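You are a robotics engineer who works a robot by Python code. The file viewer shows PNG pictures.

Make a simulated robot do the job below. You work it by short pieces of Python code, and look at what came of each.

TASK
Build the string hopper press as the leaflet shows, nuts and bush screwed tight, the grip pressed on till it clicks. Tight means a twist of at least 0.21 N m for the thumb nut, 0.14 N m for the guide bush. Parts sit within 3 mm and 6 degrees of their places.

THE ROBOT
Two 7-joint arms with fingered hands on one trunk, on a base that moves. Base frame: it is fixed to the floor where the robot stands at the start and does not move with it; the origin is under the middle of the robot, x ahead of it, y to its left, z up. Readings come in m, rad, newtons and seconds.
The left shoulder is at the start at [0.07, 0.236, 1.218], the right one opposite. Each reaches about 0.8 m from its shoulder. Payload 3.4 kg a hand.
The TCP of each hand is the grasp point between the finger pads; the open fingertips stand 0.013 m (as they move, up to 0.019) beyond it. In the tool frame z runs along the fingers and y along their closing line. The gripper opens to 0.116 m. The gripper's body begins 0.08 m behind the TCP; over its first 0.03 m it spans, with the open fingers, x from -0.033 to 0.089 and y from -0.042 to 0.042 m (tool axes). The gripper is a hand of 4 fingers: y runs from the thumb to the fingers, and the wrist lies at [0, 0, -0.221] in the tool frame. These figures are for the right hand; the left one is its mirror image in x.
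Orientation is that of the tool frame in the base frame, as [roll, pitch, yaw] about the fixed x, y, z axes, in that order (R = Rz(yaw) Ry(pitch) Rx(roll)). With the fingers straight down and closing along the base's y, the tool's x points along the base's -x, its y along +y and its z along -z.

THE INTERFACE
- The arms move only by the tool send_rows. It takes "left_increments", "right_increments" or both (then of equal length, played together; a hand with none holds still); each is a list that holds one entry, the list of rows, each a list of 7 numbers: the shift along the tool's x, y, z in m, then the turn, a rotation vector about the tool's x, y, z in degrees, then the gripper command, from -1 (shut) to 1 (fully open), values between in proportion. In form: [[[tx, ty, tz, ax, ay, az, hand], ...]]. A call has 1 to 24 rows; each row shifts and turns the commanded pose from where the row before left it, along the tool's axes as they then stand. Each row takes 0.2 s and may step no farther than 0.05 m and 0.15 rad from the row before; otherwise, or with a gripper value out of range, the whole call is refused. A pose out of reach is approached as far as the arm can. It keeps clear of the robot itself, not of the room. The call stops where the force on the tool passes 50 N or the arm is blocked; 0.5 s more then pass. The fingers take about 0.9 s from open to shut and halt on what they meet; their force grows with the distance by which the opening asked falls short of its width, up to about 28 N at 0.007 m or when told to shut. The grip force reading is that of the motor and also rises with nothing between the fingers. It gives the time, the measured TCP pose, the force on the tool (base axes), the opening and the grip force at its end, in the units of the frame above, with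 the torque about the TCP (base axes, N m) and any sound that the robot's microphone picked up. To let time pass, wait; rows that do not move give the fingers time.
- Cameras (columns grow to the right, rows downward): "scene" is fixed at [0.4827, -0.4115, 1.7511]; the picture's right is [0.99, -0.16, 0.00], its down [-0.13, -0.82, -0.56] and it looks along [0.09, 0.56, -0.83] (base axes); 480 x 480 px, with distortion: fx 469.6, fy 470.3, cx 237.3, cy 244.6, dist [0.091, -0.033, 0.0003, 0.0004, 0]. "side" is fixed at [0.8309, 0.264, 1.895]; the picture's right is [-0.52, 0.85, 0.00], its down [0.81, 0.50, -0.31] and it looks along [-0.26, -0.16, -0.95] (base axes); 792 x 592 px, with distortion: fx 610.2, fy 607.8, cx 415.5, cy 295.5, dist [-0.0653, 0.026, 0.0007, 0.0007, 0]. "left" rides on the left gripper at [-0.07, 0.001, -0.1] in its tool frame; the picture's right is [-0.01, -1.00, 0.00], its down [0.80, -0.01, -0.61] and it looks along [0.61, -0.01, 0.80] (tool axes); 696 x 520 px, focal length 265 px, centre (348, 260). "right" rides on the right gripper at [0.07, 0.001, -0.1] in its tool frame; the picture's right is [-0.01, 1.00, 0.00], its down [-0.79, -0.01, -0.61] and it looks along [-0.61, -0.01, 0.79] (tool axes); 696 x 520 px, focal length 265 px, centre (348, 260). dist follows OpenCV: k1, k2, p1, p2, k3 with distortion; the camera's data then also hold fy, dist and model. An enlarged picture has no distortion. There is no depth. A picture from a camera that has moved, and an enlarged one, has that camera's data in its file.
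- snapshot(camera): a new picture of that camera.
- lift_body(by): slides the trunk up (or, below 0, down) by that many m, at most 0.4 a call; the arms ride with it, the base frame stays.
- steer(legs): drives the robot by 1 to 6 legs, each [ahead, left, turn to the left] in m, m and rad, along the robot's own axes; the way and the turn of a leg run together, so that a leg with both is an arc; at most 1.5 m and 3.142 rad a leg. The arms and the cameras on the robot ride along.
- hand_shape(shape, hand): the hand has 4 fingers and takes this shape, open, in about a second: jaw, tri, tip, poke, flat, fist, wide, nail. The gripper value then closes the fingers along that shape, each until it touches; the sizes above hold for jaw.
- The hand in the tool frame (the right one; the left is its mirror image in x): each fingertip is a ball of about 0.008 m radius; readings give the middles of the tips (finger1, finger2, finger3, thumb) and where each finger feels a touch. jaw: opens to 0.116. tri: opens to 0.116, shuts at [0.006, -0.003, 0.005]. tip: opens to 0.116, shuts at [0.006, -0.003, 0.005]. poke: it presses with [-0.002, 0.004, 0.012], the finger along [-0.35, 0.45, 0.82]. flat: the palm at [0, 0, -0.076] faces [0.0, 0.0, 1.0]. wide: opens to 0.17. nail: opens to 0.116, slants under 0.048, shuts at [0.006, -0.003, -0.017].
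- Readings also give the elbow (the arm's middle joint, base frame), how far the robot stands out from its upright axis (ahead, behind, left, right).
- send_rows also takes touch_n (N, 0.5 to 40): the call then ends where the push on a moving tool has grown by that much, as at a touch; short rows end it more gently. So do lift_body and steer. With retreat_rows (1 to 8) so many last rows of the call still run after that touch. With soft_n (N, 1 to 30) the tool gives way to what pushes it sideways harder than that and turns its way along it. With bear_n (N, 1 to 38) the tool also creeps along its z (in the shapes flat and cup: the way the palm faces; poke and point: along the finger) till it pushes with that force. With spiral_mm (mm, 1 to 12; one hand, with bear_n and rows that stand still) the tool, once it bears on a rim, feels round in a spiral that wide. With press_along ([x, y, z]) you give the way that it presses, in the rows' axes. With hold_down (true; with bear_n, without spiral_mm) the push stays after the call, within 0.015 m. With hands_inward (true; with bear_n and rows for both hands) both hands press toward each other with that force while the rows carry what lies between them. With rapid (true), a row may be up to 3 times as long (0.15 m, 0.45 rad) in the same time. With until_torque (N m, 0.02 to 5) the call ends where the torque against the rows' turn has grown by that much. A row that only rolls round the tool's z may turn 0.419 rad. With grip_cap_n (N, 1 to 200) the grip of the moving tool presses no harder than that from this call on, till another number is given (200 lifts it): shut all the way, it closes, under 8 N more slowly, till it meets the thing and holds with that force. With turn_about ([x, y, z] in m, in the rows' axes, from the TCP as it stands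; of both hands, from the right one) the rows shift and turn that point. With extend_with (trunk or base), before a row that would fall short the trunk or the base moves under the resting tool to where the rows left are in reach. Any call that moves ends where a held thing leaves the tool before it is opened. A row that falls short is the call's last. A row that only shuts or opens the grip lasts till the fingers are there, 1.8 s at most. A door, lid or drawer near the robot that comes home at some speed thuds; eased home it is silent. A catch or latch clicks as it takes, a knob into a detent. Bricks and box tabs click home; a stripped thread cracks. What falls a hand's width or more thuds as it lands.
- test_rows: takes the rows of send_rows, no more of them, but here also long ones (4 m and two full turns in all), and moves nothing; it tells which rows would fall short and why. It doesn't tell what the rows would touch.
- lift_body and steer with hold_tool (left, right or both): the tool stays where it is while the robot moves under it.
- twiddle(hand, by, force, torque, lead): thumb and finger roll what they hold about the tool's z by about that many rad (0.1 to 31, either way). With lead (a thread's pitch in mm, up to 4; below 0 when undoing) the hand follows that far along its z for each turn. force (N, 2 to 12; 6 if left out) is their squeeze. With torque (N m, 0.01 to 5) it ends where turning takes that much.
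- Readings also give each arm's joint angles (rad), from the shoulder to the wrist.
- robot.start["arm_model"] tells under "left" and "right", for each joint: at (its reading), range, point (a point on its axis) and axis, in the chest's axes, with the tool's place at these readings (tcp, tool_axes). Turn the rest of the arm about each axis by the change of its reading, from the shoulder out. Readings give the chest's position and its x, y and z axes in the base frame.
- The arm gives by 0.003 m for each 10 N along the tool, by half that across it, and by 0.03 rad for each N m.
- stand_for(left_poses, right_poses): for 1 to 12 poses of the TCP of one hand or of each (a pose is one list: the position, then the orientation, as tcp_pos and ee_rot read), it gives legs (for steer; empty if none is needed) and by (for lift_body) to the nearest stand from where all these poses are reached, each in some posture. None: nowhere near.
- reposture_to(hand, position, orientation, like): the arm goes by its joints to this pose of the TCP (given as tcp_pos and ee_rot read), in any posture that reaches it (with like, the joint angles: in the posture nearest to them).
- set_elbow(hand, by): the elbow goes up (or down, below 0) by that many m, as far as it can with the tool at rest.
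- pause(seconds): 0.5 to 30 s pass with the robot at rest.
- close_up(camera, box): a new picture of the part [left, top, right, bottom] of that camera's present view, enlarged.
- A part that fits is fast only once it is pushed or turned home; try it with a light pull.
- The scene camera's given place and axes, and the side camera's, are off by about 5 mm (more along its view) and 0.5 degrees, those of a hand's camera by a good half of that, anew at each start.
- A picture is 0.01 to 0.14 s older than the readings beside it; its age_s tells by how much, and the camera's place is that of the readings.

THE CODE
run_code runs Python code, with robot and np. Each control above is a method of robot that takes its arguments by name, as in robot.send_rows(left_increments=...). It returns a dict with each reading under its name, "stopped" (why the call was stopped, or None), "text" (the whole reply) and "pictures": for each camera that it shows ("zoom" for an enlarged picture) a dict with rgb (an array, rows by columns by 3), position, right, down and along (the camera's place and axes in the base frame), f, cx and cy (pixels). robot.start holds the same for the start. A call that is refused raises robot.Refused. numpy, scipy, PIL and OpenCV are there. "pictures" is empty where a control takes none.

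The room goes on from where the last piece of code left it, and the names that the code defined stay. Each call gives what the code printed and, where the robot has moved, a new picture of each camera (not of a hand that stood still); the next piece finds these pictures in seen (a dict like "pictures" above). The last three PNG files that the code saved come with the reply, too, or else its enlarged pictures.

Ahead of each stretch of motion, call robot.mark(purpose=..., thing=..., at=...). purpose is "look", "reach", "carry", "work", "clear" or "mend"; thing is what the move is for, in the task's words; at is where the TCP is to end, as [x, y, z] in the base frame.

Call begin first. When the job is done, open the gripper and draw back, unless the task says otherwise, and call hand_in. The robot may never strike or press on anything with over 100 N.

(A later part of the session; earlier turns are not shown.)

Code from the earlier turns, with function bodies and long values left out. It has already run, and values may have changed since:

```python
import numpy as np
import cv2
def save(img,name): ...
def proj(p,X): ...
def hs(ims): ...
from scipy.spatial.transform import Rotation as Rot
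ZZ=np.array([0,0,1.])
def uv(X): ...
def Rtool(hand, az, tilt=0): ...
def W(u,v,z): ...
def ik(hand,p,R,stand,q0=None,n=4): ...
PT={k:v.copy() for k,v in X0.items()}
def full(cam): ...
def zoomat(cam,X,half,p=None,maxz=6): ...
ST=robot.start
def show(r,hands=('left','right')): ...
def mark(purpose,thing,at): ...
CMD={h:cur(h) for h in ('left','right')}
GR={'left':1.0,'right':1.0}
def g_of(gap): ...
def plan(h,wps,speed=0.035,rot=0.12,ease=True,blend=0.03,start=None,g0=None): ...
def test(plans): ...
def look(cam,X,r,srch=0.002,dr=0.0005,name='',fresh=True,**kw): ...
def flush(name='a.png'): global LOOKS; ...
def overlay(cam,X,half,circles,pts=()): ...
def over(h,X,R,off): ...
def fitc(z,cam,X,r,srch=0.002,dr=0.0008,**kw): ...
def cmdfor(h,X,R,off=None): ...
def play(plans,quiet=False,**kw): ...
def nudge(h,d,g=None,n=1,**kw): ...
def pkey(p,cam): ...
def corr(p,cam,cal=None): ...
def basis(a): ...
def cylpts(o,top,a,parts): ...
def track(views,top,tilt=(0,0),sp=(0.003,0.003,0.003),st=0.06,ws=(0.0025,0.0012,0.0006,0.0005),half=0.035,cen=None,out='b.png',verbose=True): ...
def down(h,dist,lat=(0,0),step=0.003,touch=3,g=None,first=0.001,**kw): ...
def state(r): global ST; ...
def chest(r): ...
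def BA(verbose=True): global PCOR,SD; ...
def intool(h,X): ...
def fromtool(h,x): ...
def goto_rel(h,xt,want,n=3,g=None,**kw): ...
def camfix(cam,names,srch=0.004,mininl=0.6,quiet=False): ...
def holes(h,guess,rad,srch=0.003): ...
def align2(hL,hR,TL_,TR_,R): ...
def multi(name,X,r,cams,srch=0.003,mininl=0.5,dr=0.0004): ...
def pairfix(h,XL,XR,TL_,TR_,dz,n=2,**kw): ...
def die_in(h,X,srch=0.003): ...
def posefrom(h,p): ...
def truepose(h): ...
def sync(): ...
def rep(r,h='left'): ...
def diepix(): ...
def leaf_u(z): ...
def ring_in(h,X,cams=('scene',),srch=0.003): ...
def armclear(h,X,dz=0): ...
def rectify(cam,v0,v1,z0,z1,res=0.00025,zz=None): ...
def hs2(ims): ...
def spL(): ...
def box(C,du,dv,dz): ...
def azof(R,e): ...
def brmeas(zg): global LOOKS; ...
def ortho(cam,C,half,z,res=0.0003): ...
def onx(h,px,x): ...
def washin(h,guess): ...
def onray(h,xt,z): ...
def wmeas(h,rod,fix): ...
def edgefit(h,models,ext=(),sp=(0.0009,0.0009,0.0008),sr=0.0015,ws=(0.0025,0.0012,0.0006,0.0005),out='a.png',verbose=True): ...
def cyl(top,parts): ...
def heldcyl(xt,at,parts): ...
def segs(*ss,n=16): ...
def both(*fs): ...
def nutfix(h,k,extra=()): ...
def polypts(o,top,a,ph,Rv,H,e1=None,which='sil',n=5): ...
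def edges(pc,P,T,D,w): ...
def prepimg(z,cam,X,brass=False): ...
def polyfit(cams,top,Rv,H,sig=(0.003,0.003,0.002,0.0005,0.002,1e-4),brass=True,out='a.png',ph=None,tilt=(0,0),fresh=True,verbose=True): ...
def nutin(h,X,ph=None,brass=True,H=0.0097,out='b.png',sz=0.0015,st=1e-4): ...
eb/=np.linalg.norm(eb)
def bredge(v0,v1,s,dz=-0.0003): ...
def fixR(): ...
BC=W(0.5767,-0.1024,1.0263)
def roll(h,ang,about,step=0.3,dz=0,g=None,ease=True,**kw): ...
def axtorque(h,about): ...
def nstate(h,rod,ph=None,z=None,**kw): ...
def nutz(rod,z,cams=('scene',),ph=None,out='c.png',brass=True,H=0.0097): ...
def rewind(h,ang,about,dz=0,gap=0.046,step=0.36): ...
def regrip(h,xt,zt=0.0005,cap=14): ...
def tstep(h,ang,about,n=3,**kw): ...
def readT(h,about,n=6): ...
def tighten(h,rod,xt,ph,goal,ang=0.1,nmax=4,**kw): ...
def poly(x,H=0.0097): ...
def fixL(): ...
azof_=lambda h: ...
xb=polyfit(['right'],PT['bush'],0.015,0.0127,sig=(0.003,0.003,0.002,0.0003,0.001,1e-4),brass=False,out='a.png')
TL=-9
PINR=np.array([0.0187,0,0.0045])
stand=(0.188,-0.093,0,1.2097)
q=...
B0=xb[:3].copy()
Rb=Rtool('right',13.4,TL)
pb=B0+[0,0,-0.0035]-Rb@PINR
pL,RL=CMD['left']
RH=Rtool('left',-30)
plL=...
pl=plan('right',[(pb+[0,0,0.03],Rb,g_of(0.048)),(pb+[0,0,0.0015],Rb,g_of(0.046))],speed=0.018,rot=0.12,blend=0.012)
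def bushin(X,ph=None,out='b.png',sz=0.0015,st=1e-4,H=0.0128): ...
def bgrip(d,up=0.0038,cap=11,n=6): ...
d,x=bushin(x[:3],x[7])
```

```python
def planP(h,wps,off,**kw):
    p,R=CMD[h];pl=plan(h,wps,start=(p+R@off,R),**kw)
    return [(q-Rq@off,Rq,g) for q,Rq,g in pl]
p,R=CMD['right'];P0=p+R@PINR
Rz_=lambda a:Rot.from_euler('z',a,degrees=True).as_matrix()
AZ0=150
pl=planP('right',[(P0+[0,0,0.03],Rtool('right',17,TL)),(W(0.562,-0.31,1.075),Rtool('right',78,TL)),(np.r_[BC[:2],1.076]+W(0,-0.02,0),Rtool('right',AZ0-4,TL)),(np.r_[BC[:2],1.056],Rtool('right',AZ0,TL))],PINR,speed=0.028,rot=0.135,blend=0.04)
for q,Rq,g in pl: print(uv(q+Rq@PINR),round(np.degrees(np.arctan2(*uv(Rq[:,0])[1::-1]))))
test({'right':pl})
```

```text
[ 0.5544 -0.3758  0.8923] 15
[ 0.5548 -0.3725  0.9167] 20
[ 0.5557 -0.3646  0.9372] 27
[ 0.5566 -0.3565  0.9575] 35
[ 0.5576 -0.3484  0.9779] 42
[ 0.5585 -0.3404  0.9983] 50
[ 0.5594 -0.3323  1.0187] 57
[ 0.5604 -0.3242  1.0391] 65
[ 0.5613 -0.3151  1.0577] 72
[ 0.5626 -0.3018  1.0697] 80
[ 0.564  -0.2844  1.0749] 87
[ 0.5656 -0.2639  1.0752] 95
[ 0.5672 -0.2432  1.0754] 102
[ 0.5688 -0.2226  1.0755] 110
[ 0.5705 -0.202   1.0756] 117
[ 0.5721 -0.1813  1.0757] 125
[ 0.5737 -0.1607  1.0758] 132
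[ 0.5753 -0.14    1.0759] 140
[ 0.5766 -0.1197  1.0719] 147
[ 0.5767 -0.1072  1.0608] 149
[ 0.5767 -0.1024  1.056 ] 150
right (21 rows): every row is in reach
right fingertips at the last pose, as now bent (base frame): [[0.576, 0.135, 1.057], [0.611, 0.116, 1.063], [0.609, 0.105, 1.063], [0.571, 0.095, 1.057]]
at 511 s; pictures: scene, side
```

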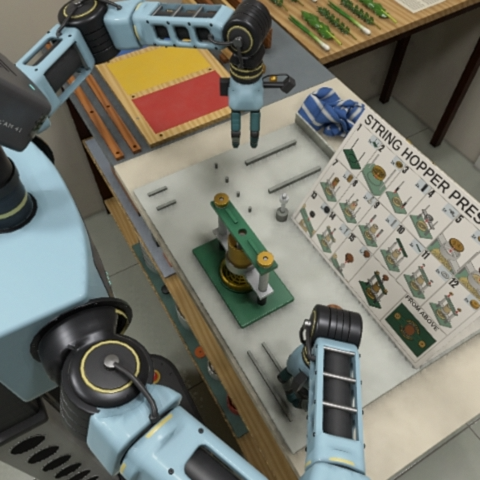

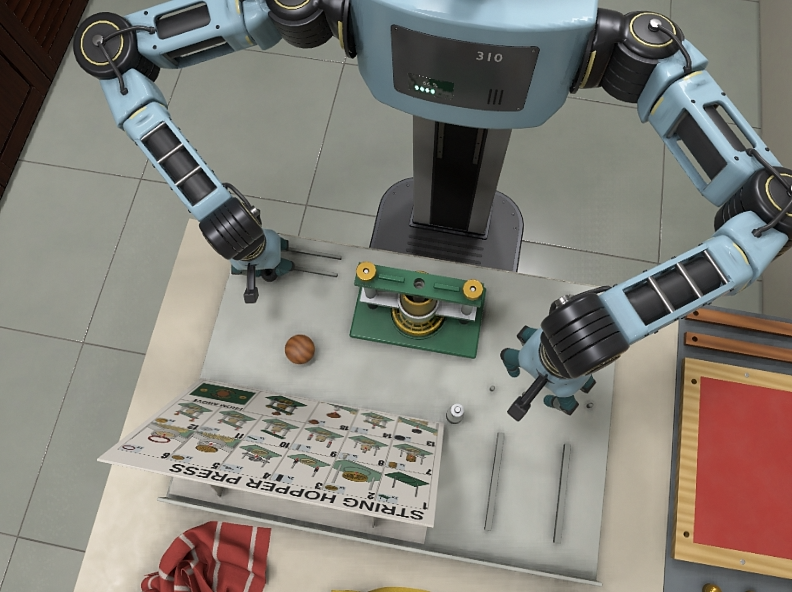

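```python
pl=planP('right',[(P0+[0,0,0.03],Rtool('right',17,TL)),(W(0.562,-0.31,1.075),Rtool('right',78,TL)),(np.r_[BC[:2],1.076]+W(0,-0.025,0),Rtool('right',AZ0-6,TL)),(np.r_[BC[:2],1.062],Rtool('right',AZ0,TL))],PINR,speed=0.028,rot=0.135,blend=0.04)
mark('carry','guide bush',pl[-1][0]-[0,0,0.022])
r=play({'right':pl})
d,x=bushin(fromtool('right',PINR)+[0,0,0.004],None,st=0.05)
full('scene');z=zoomat('scene',BC+[0,0,0.015],0.04);save(z['rgb'],'c.png')
```

```text
t=515.9 stopped=None
 right uvz=[ 0.5892 -0.1074  1.0708] lean=[ 7.77 -4.56] F=[ 1.7  0.3 -0.4] M=[ 0.02 -0.05 -0.02] gap=0.0169 gf=11.1 q=[ 1.74  0.33 -1.5   1.87 -1.52  1.72 -2.66]
 right_touch: [[0.0174, 0.0152, 0.0046], -, -, [0.0177, -0.014, 0.0036]]
 right joints allow a turn about the tool's z of: [6.283, -0.175]
 err right [-2.9  3.8  1.4] [-0.1  -0.    0.15]
poly top [ 0.5751 -0.0965  1.0678] Rv 14.90 H 12.83 ph 15.1 tilt [-1.2 -2.1] inl 0.90
top from pinch (cam side, y, up) mm [ 0.31 -0.41  5.11]
at 516 s; pictures: scene, right, side, b.png, c.png
```

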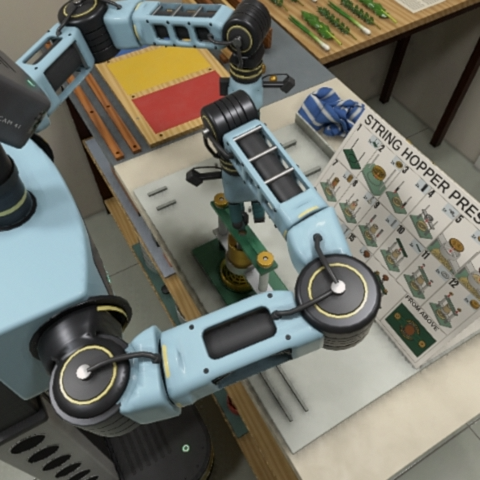

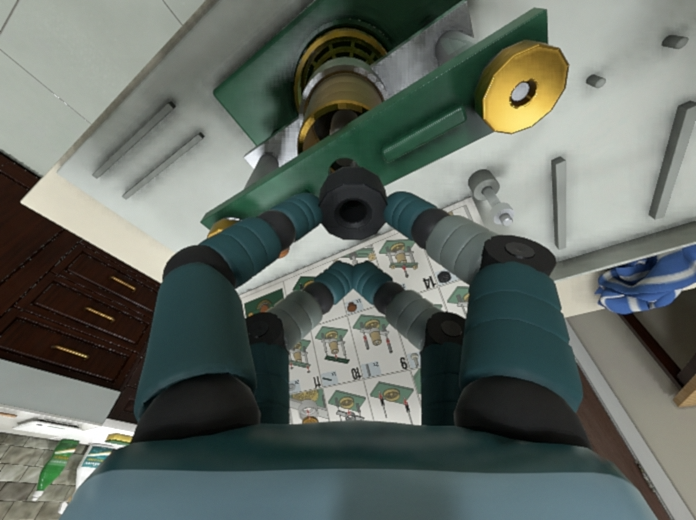

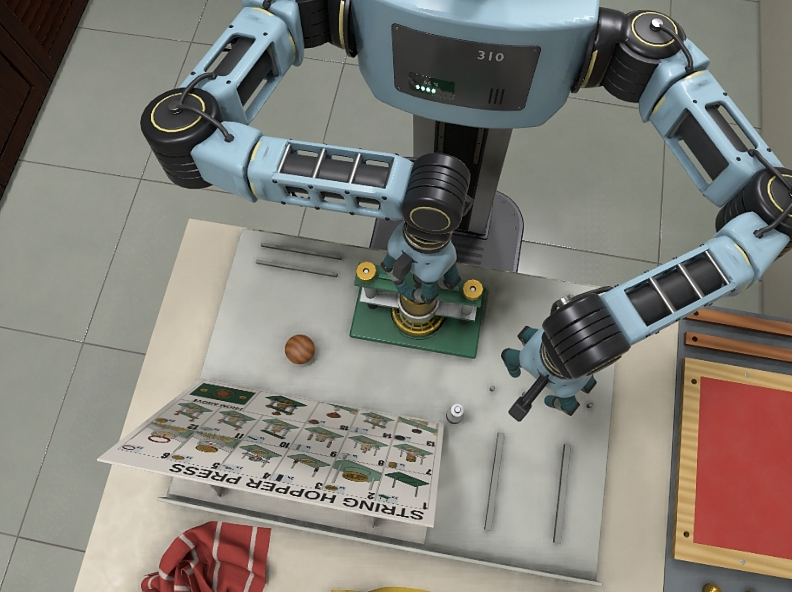

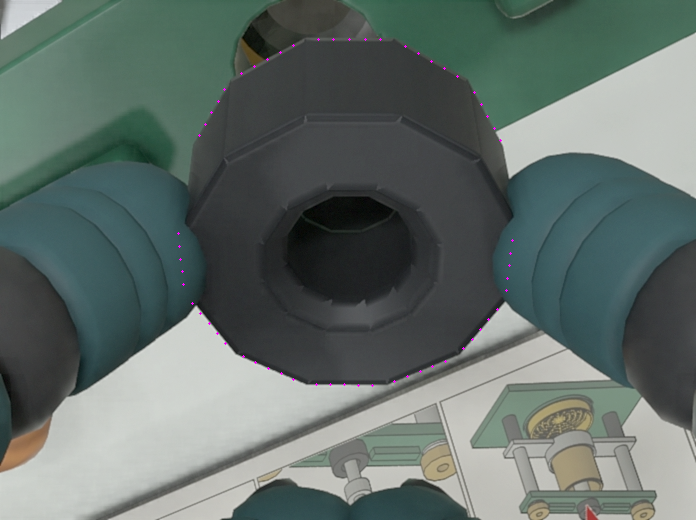

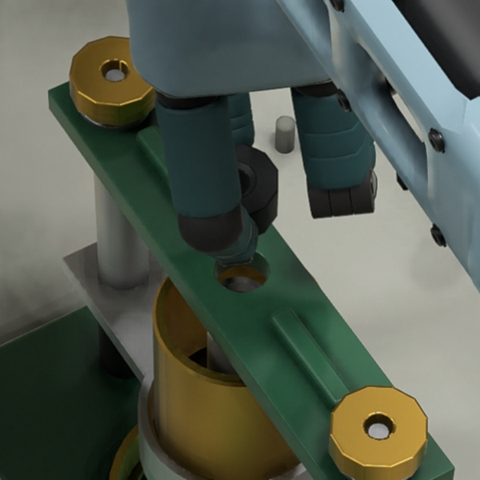

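```python
nL=polyfit(['scene'],np.r_[PT['rodL'][:2],1.0422],0.015,0.0102,sig=(0.0003,0.0003,0.002,0.00003,0.0002,1e-4),out='c.png')
def arc(C,r,a0,a1,n=30):
    t=np.radians(np.linspace(a0,a1,n));e1=W(1,0,0);e2=W(0,1,0)
    P=np.array(C)+r*(np.cos(t)[:,None]*e1+np.sin(t)[:,None]*e2);T=-np.sin(t)[:,None]*e1+np.cos(t)[:,None]*e2
    return lambda o:(P,T)
edgefit('right',[(BC,0.015,arc(BC,0.0088,90,240)),(nL[:3],0.022,poly(nL)),
   (BC+eb*0.03,0.045,segs(bredge(0.02,0.06,1),bredge(-0.02,0.06,-1,-0.0097),n=24))])
```

```text
poly top [ 0.5759 -0.0233  1.0425] Rv 15.00 H 10.18 ph 6.3 tilt [ 0. -0.] inl 0.63
edgefit right shift [-0.16 -1.32 -0.13] rot [ 0.1 -0.2  4.4] inl 0.88
at 516 s; pictures: c.png, a.png
```

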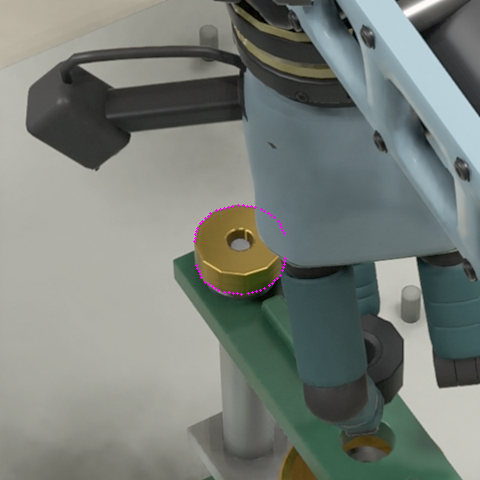

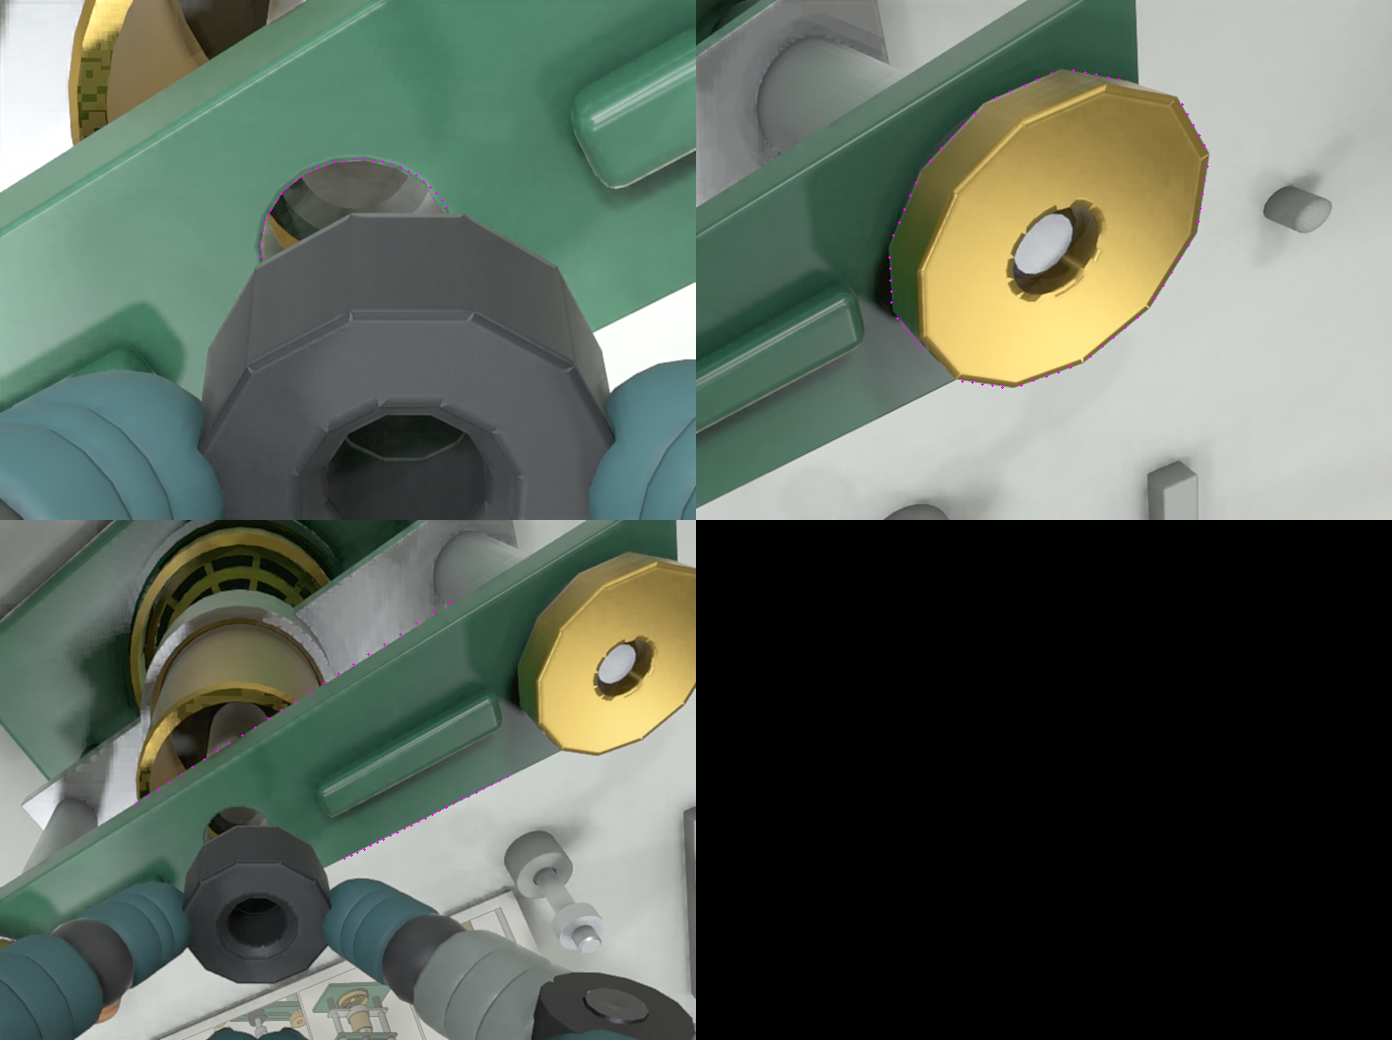

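```python
d,x=bushin(x[:3],x[7],st=0.01)
ax=np.r_[x[5],x[6],1];ax/=np.linalg.norm(ax)
bot=x[:3]-ax*0.0208
print('stub bottom',uv(bot),'to hole',np.round(uv(BC-bot)*1000,2))
XT=intool('right',x[:3]);print(XT)
```

```text
poly top [ 0.5754 -0.0975  1.0673] Rv 14.90 H 12.77 ph 14.4 tilt [-0. -0.] inl 0.85
top from pinch (cam side, y, up) mm [0.05 0.04 4.81]
stub bottom [ 0.5754 -0.0975  1.0465] to hole [  1.28  -4.93 -20.22]
[ 0.018   0.     -0.0003]
at 516 s; pictures: b.png
```

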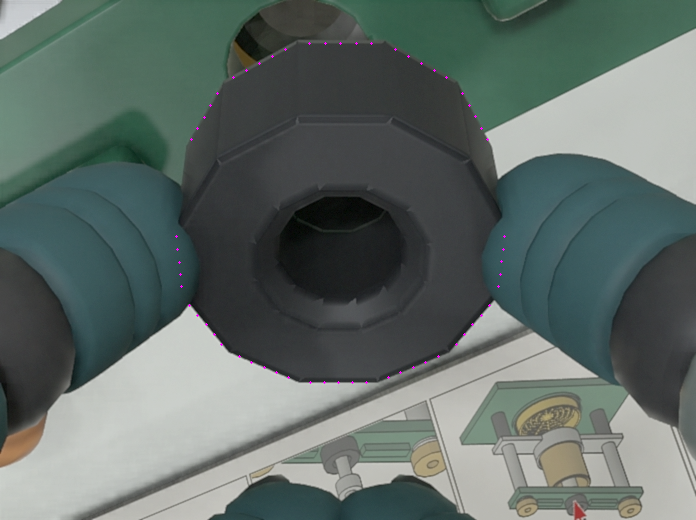

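```python
dd=BC-bot+[0,0,0.003]
p,R=CMD['right'];lat=dd*[1,1,0]*0.9;vz=dd*[0,0,1]
r=play({'right':[(p+lat*min(1,a*1.6)+vz*a,R,-1) for a in (0.3,0.65,0.9,1)]})
def fixB(out='a.png'):
    a=azof_('right')
    edgefit('right',[(nL[:3],0.022,poly(nL)),(BC+eb*0.03,0.045,segs(bredge(0.035,0.06,1),bredge(-0.03,0.06,-1,-0.0097),n=24))],out=out)
fixB()
d,x=bushin(fromtool('right',XT),x[7],st=0.01)
bot=x[:3]-[0,0,0.0208];print('stub bottom',uv(bot),'to hole',np.round(uv(BC-bot)*1000,2))
```

```text
t=517.0 stopped=None
 right uvz=[ 0.5923 -0.1133  1.0536] lean=[ 7.62 -4.61] F=[-0.2 -0.9  0.5] M=[-0.06 -0.01 -0.01] gap=0.0169 gf=10.3 q=[ 1.71  0.35 -1.53  1.9  -1.56  1.69 -2.66]
 right_touch: [[0.0182, 0.0152, 0.003], -, -, [0.0185, -0.0147, 0.0032]]
 right joints allow a turn about the tool's z of: [5.585, -0.175]
 err right [ 0.1 -3.7  0.8] [-0.13  0.08 -0.04]
edgefit right shift [ 0.31 -0.07  0.39] rot [ 3.6 -3.6 -0.1] inl 0.88
poly top [ 0.5772 -0.104   1.0506] Rv 14.90 H 13.53 ph 13.8 tilt [0.  0.1] inl 0.92
top from pinch (cam side, y, up) mm [-0.15  0.03  4.54]
stub bottom [ 0.5772 -0.104   1.0298] to hole [-0.53  1.63 -3.5 ]
at 517 s; pictures: scene, right, side, a.png, b.png
```

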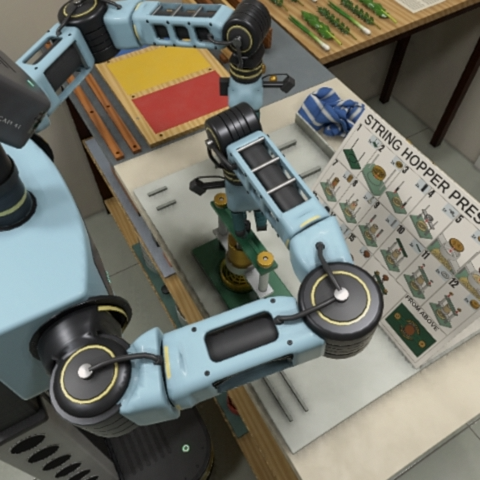

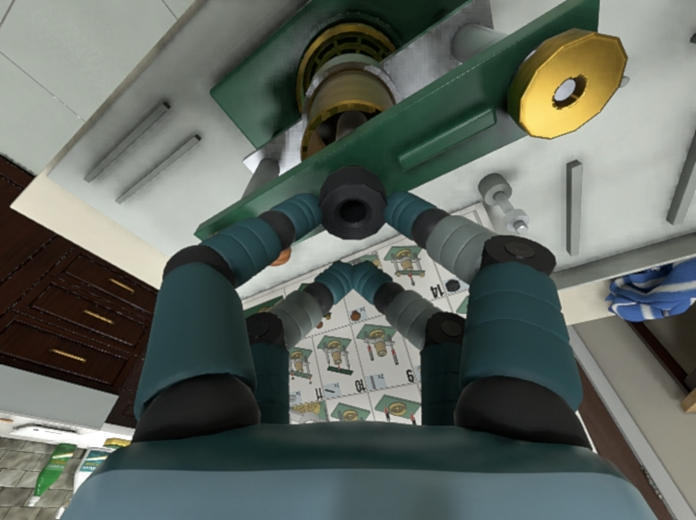

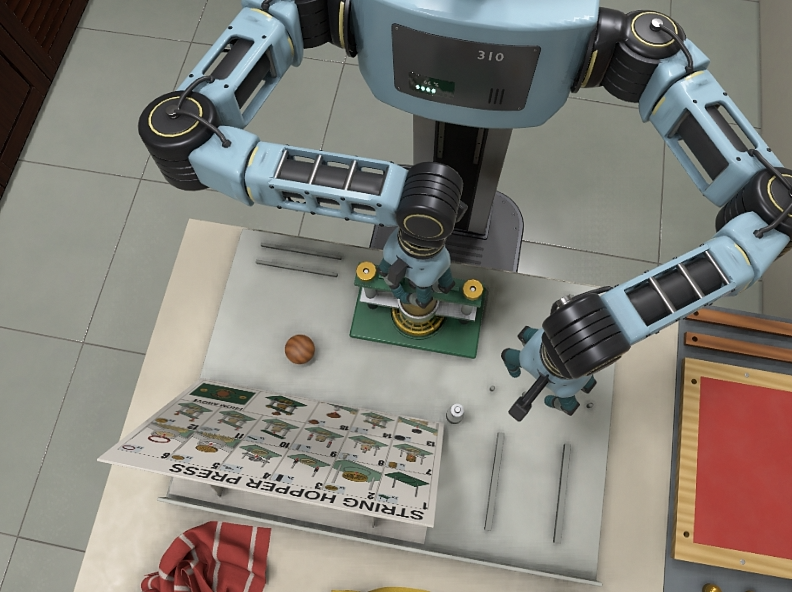

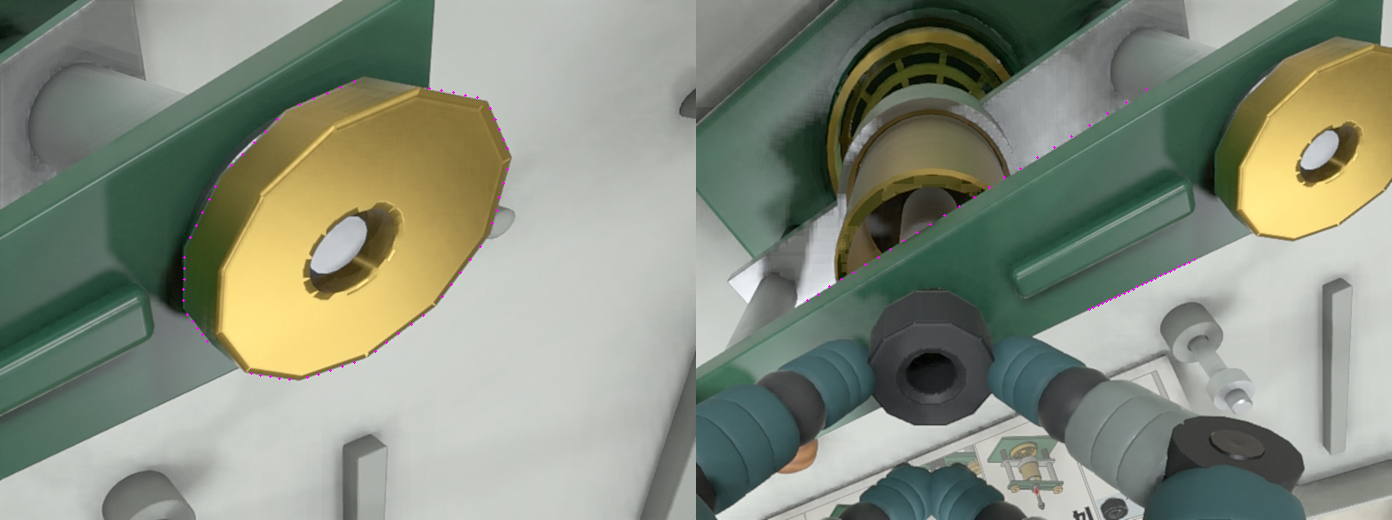

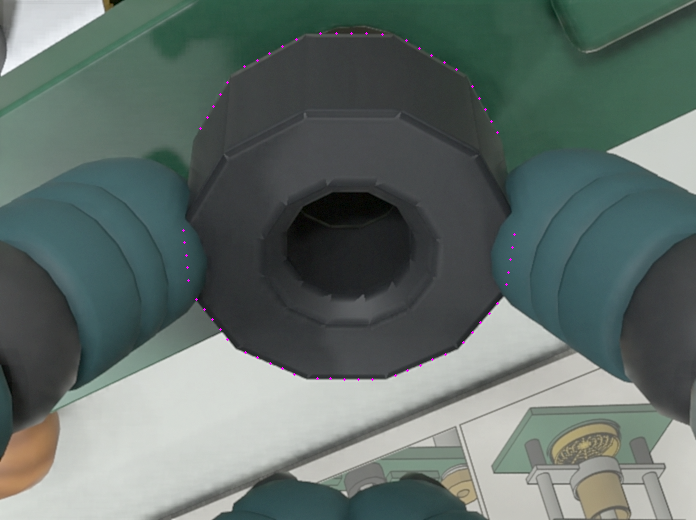

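```python
def polyall(o,top,a,ph,Rv,H,n=5):
    P,T=polypts(o,top,a,ph,Rv,H)
    e1=W(1,0,0);e1=e1-a*(e1@a);e1/=np.linalg.norm(e1);e2=np.cross(a,e1);PP=[P];TT=[T]
    for i in range(12):
        t0,t1=ph+i*np.pi/6,ph+(i+1)*np.pi/6
        v0=Rv*(np.cos(t0)*e1+np.sin(t0)*e2);v1=Rv*(np.cos(t1)*e1+np.sin(t1)*e2);m=(v0+v1)/2;nn=m/np.linalg.norm(m)
        if (o-top-m)@nn>0.02:
            s=np.linspace(0.15,0.85,n)[:,None];PP.append(top-a*0.0002+(v0+(v1-v0)*s)*0.99);TT.append(np.tile((v1-v0)/np.linalg.norm(v1-v0),(n,1)))
    return np.vstack(PP),np.vstack(TT)
xx=polyfit(['right'],x[:3],0.0149,0.0128,sig=(0.003,0.003,0.0015,0.00001,0.00001,0.1),brass=False,ph=x[7],out='b.png')
ax=np.r_[xx[5],xx[6],1];ax/=np.linalg.norm(ax)
bot=xx[:3]-ax*0.0208;print('stub bottom',uv(bot),'to hole',np.round(uv(BC-bot)*1000,2))
full('scene');full('side')
save(hs2([zoomat('scene',BC+[0,0,0.01],0.025)['rgb'],zoomat('side',BC+[0,0,0.01],0.025)['rgb']]),'c.png')
```

```text
poly top [ 0.5769 -0.1033  1.0511] Rv 14.90 H 12.80 ph 12.8 tilt [0.7 2.7] inl 0.90
stub bottom [ 0.5766 -0.1043  1.0304] to hole [ 0.09  1.91 -4.06]
at 517 s; pictures: b.png, c.png
```

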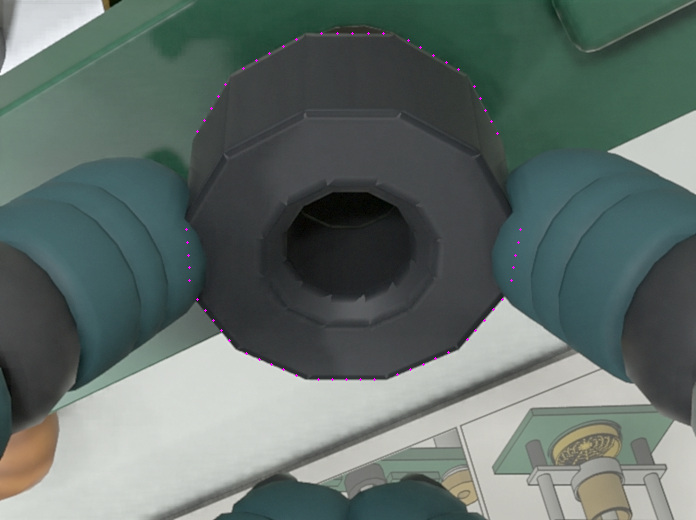

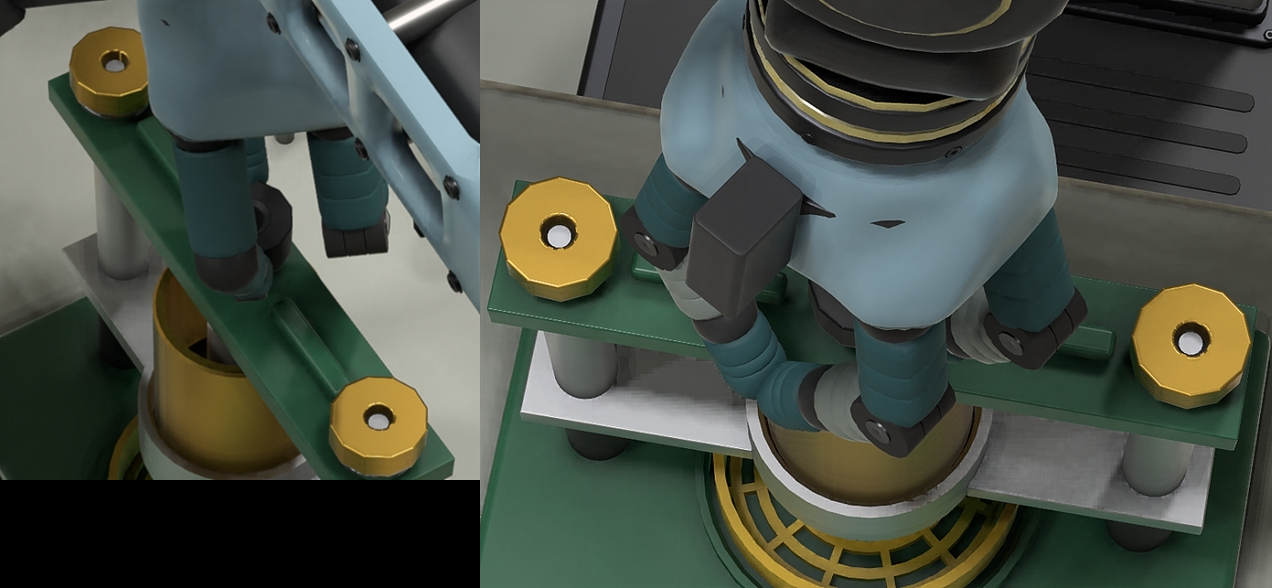

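```python
r=down('right',0.012,lat=(-0.0003,0.0013),step=0.002,touch=3,first=0.001)
print(r['text'][:300])
fixB()
d,x=bushin(fromtool('right',XT),x[7],st=0.01)
bot=x[:3]-[0,0,0.0208];print('stub bottom',uv(bot),'to hole',np.round(uv(BC-bot)*1000,2))
```

```text
t=518.6 stopped=stopped in row 6 (right hand): the force on the tool changed by as much as was asked; the commanded pose now lies on the row's line, as far along as the tool got
 right uvz=[ 0.5913 -0.1122  1.0496] lean=[ 7.62 -4.61] F=[-0.4 -0.6  0.3] M=[ 0.03  0.01 -0.05] gap=0.0168 gf=10.6 q=[ 1.7   0.35 -1.53  1.9  -1.57  1.68 -2.66]
 right_touch: [[0.0185, 0.0151, 0.0036], -, -, [0.0178, -0.0137, 0.0047]]
 right joints allow a turn about the tool's z of: [5.585, -0.175]
 stopped in row 6 (right hand): the force on the tool changed by as much as was asked; the commanded pose now lies on the row's line, as far along as the tool got
 err right [-1.1 -0.9  8.4] [-0.02 -0.03 -0.05]
time: 518.6
left_tcp_pos: [0.6137, 0.3304, 1.073]
left_ee_rot: [-3.139, 0.0, 2.975]
left_force: [0.0, -0.3, -0.8]
left_moment: [0.02, 0.0, 0.01]
left_finger_gap: 0.044
left_grasp_force: 0.0
left_shape: tip
left_fingertips: [[-0.0185, 0.0298, 0.0046], [0.0186, 0.03, 0.0049], [0.019, -0.0301, 0.0052],
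edgefit right shift [0.43 0.73 0.08] rot [10.5 -0.3  0.1] inl 0.85
poly top [ 0.5764 -0.1029  1.0463] Rv 14.90 H 12.87 ph 14.6 tilt [0.1 0.2] inl 0.90
top from pinch (cam side, y, up) mm [0.82 0.22 5.67]
stub bottom [ 0.5764 -0.1029  1.0255] to hole [0.29 0.5  0.83]
at 519 s; pictures: scene, right, side, a.png, b.png
```

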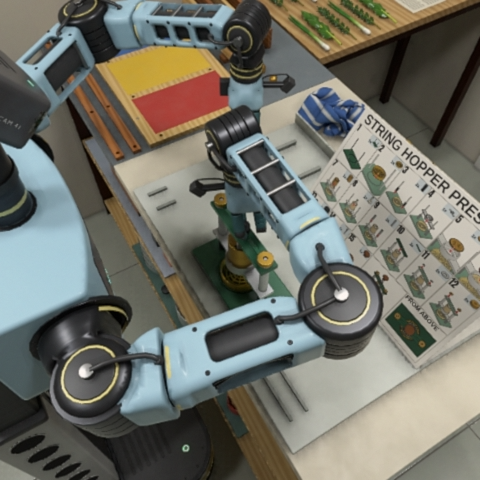

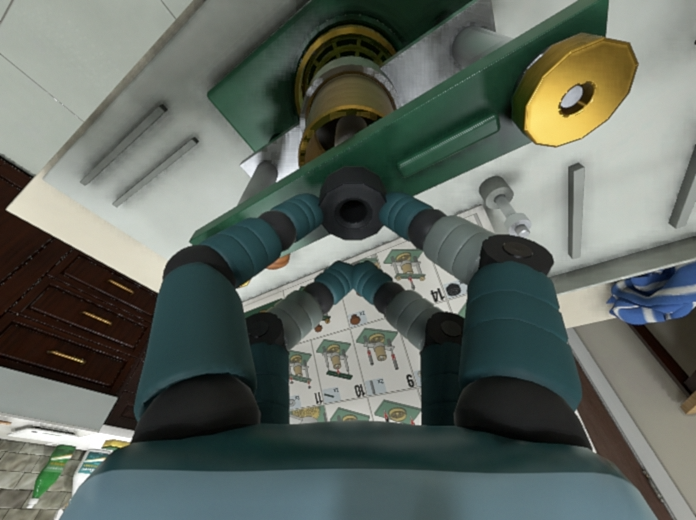

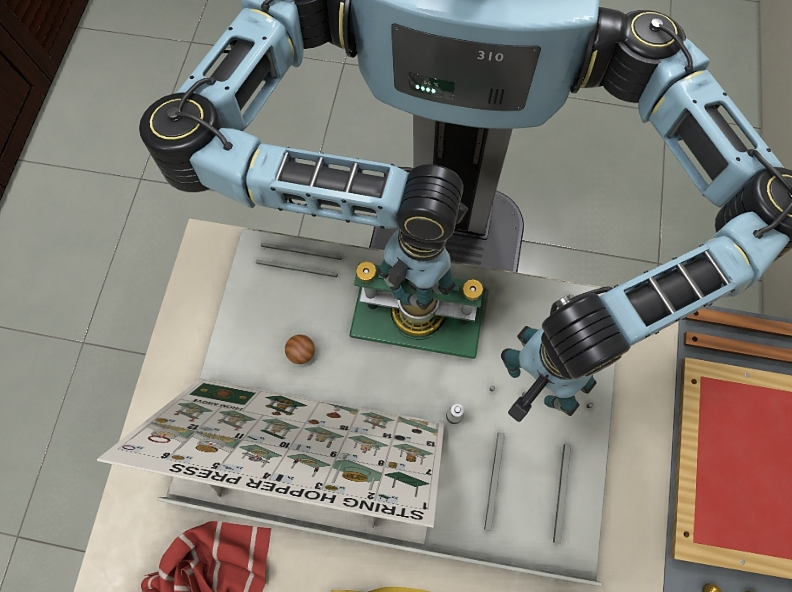

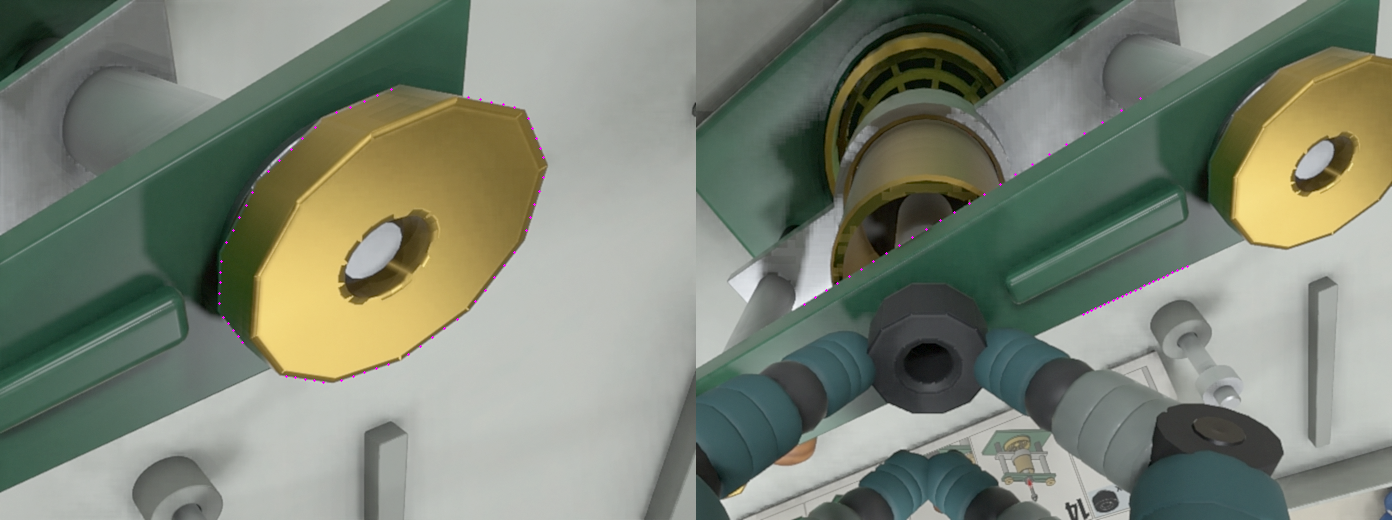

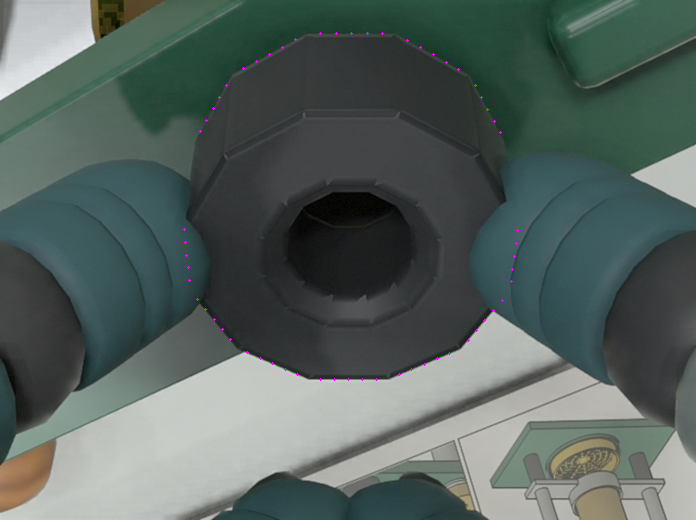

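```python
def rollv(h,ang,about,step=0.14,dz=0,lat=(0,0),g=None,ease=True,bear=None,**kw):
    """turn clockwise (seen from above) about the vertical through the tool point 'about'"""
    g=GR[h] if g is None else g
    n=max(1,int(np.ceil(abs(ang)/step+(0.9 if ease else 0)-1e-6)));w=np.ones(n)
    if ease and n>2: w[0]=0.55;w[-1]=0.55
    w/=w.sum()
    dn=(Rtool(h,0,TL).T@np.array([0,0,-1.0]));R0=CMD[h][1];rows=[]
    for i,a in enumerate(w):
        t=dn*dz*a+(R0.T@W(lat[0],lat[1],0) if i==0 else 0)
        rows.append([*map(float,t),*map(float,np.degrees(dn*ang*a)),float(g)])
    if bear: kw.update(bear_n=bear,press_along=[float(a) for a in dn])
    r=state(robot.send_rows(**{h+'_increments':[rows]},turn_about=[float(a) for a in about],**kw));GR[h]=g;sync()
    return r
XT=0.5*(XT+intool('right',x[:3]));print(XT)
mark('work','guide bush',CMD['right'][0]-[0,0,0.007])
r=rollv('right',2.08,XT,step=0.14,bear=3,until_torque=0.15)
show(r,['right']);print(azof_('right'))
d,x=bushin(fromtool('right',XT),None,st=0.01)
```

```text
[ 0.0183  0.0001 -0.0007]
t=522.3 stopped=None
 right uvz=[ 0.5614 -0.1111  1.0471] lean=[-7.66 -4.65] F=[ 0.7 -0.7  2.7] M=[ 0.08 -0.12  0.01] gap=0.0168 gf=11.3 q=[ 1.7   0.33 -1.54  1.79 -1.32  1.71 -0.64]
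 right_touch: [[0.0188, 0.0153, 0.0041], -, -, [0.0184, -0.014, 0.004]]
 right joints allow a turn about the tool's z of: [4.363, -2.269]
30.682100097529865
poly top [ 0.5764 -0.1024  1.0447] Rv 14.90 H 13.24 ph 16.0 tilt [0. 0.] inl 0.92
top from pinch (cam side, y, up) mm [0.64 0.59 5.96]
at 522 s; pictures: scene, right, side, b.png
```

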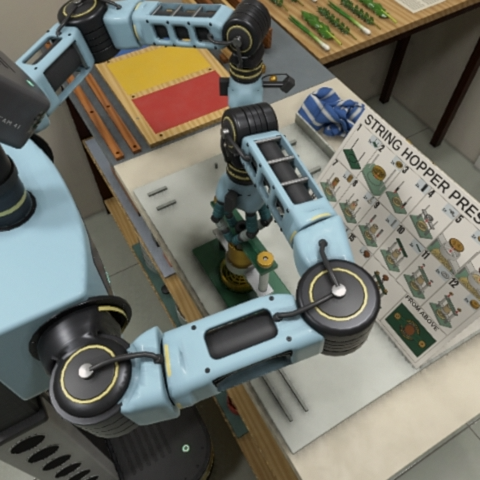

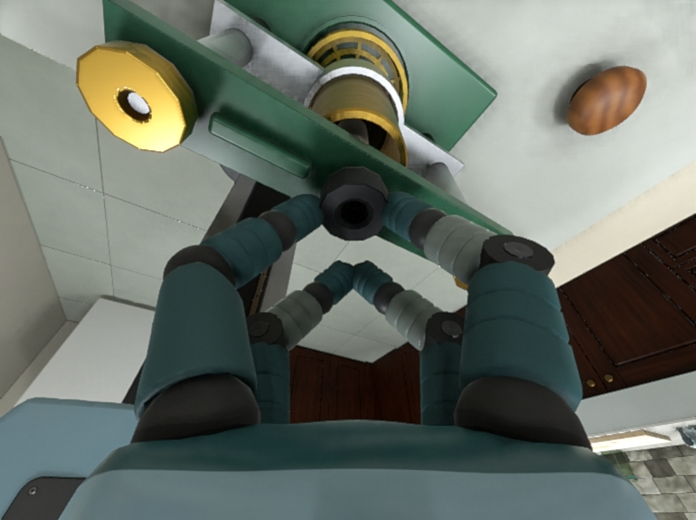

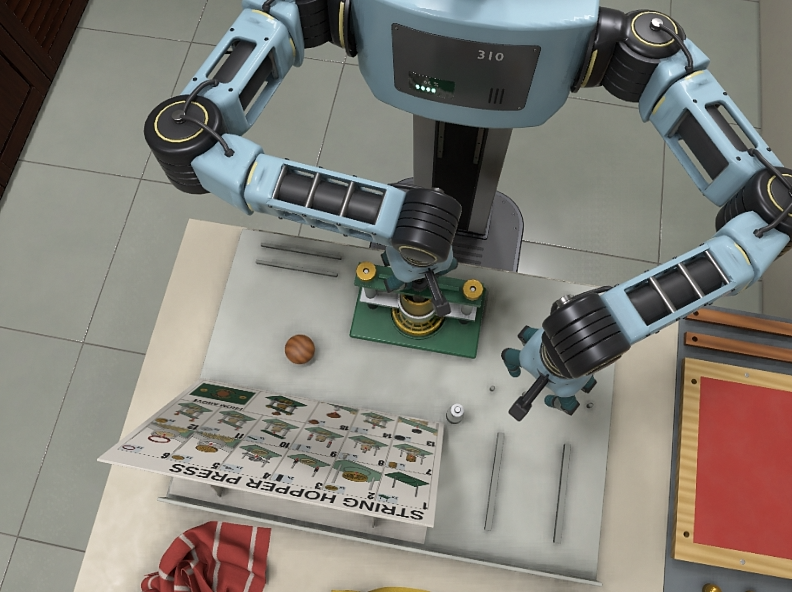

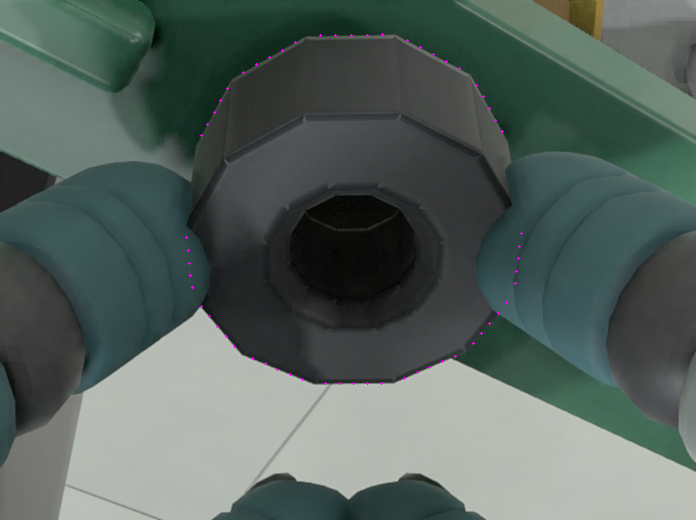

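```python
def fixB2(out='a.png'):
    a=azof_('right');s=1 if abs(a)<90 else -1
    edgefit('right',[(nL[:3],0.022,poly(nL)),(BC+eb*0.0,0.055,segs(bredge(0.035,0.06,-s),bredge(-0.06,0.06,s,-0.0097),n=24))],out=out)
fixB2()
d,x=bushin(fromtool('right',XT),x[7],st=0.01)
full('scene');xs=polyfit(['scene'],np.r_[BC[:2],x[2]],0.0149,0.0128,sig=(0.0002,0.0002,0.003,0.00003,0.0001,1e-4),brass=False,ph=x[7],out='c.png')
```

```text
edgefit right shift [ 1.87 -0.58  0.69] rot [ -9.1  -0.  -12.8] inl 0.9
poly top [ 0.5773 -0.1032  1.0459] Rv 14.90 H 13.42 ph 16.4 tilt [ 0.1 -0.1] inl 0.85
top from pinch (cam side, y, up) mm [0.48 0.53 5.75]
poly top [ 0.577  -0.1025  1.0444] Rv 14.90 H 12.82 ph 20.6 tilt [-0. -0.] inl 0.42
at 522 s; pictures: a.png, b.png, c.png
```

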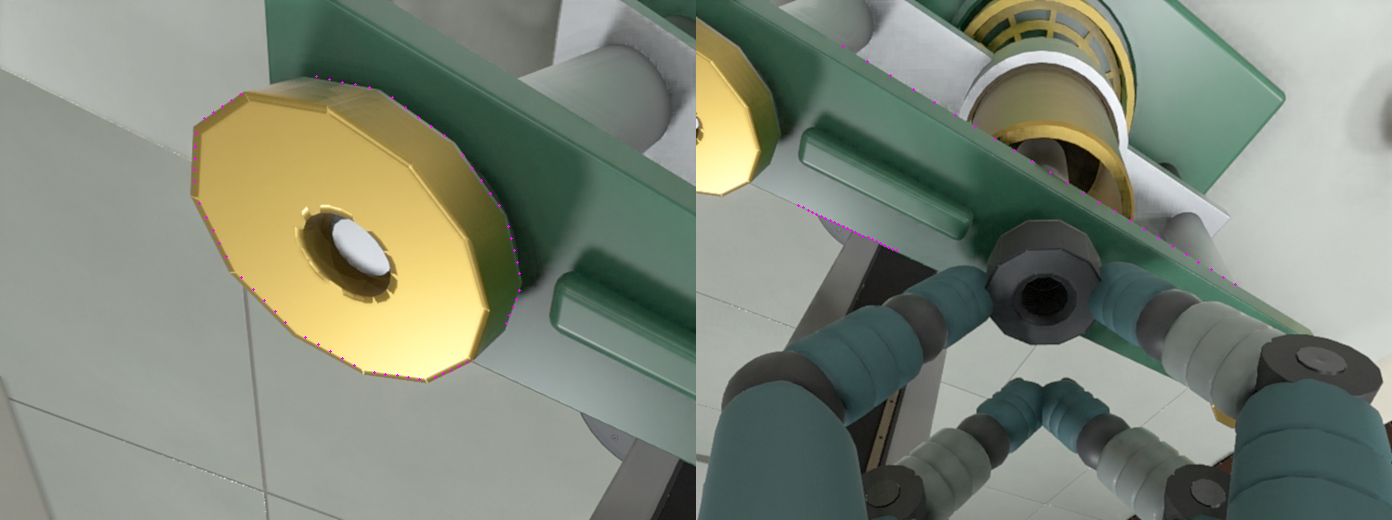

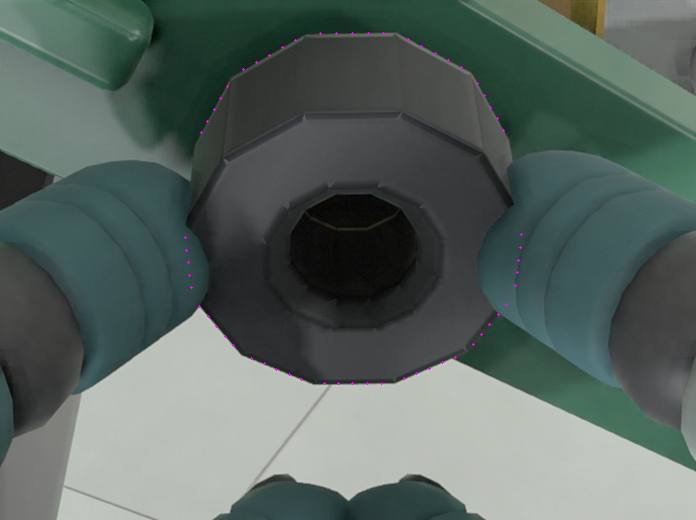

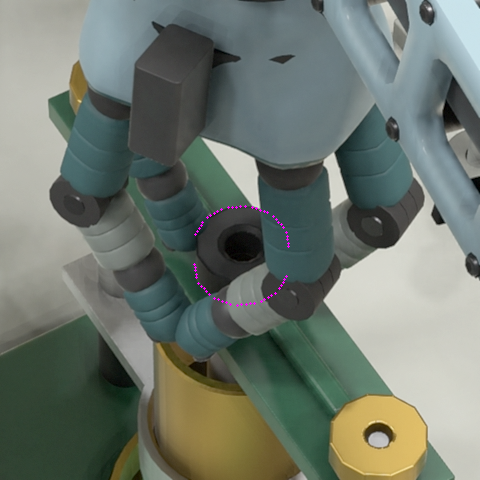

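```python
def bushz(zs,out='c.png',ph=0.0):
    full('scene');z=zoomat('scene',np.r_[BC[:2],zs[0]],0.02);pc=corr(z,'scene');ims=[]
    for zz in zs:
        im=cv2.resize((255*np.clip(z['rgb']/160.,0,1)**0.7).astype(np.uint8)[120:360,120:360],None,fx=3,fy=3,interpolation=cv2.INTER_CUBIC)
        t=np.linspace(0,2*np.pi,37)[:-1];C=np.r_[BC[:2],zz]
        P=np.vstack([C+0.0075*np.c_[np.cos(t),np.sin(t),0*t],polypts(pc['position'],C,ZZ,ph,0.0149,0.0128)[0]])
        for q in proj(pc,P): cv2.circle(im,(int(round((q[0]-120+0.5)*3)),int(round((q[1]-120+0.5)*3))),1,(255,0,255),-1)
        ims.append(im)
    save(hs(ims),out)
bushz([1.0445,1.046],ph=x[7])
```

```text
at 522 s; pictures: c.png
```

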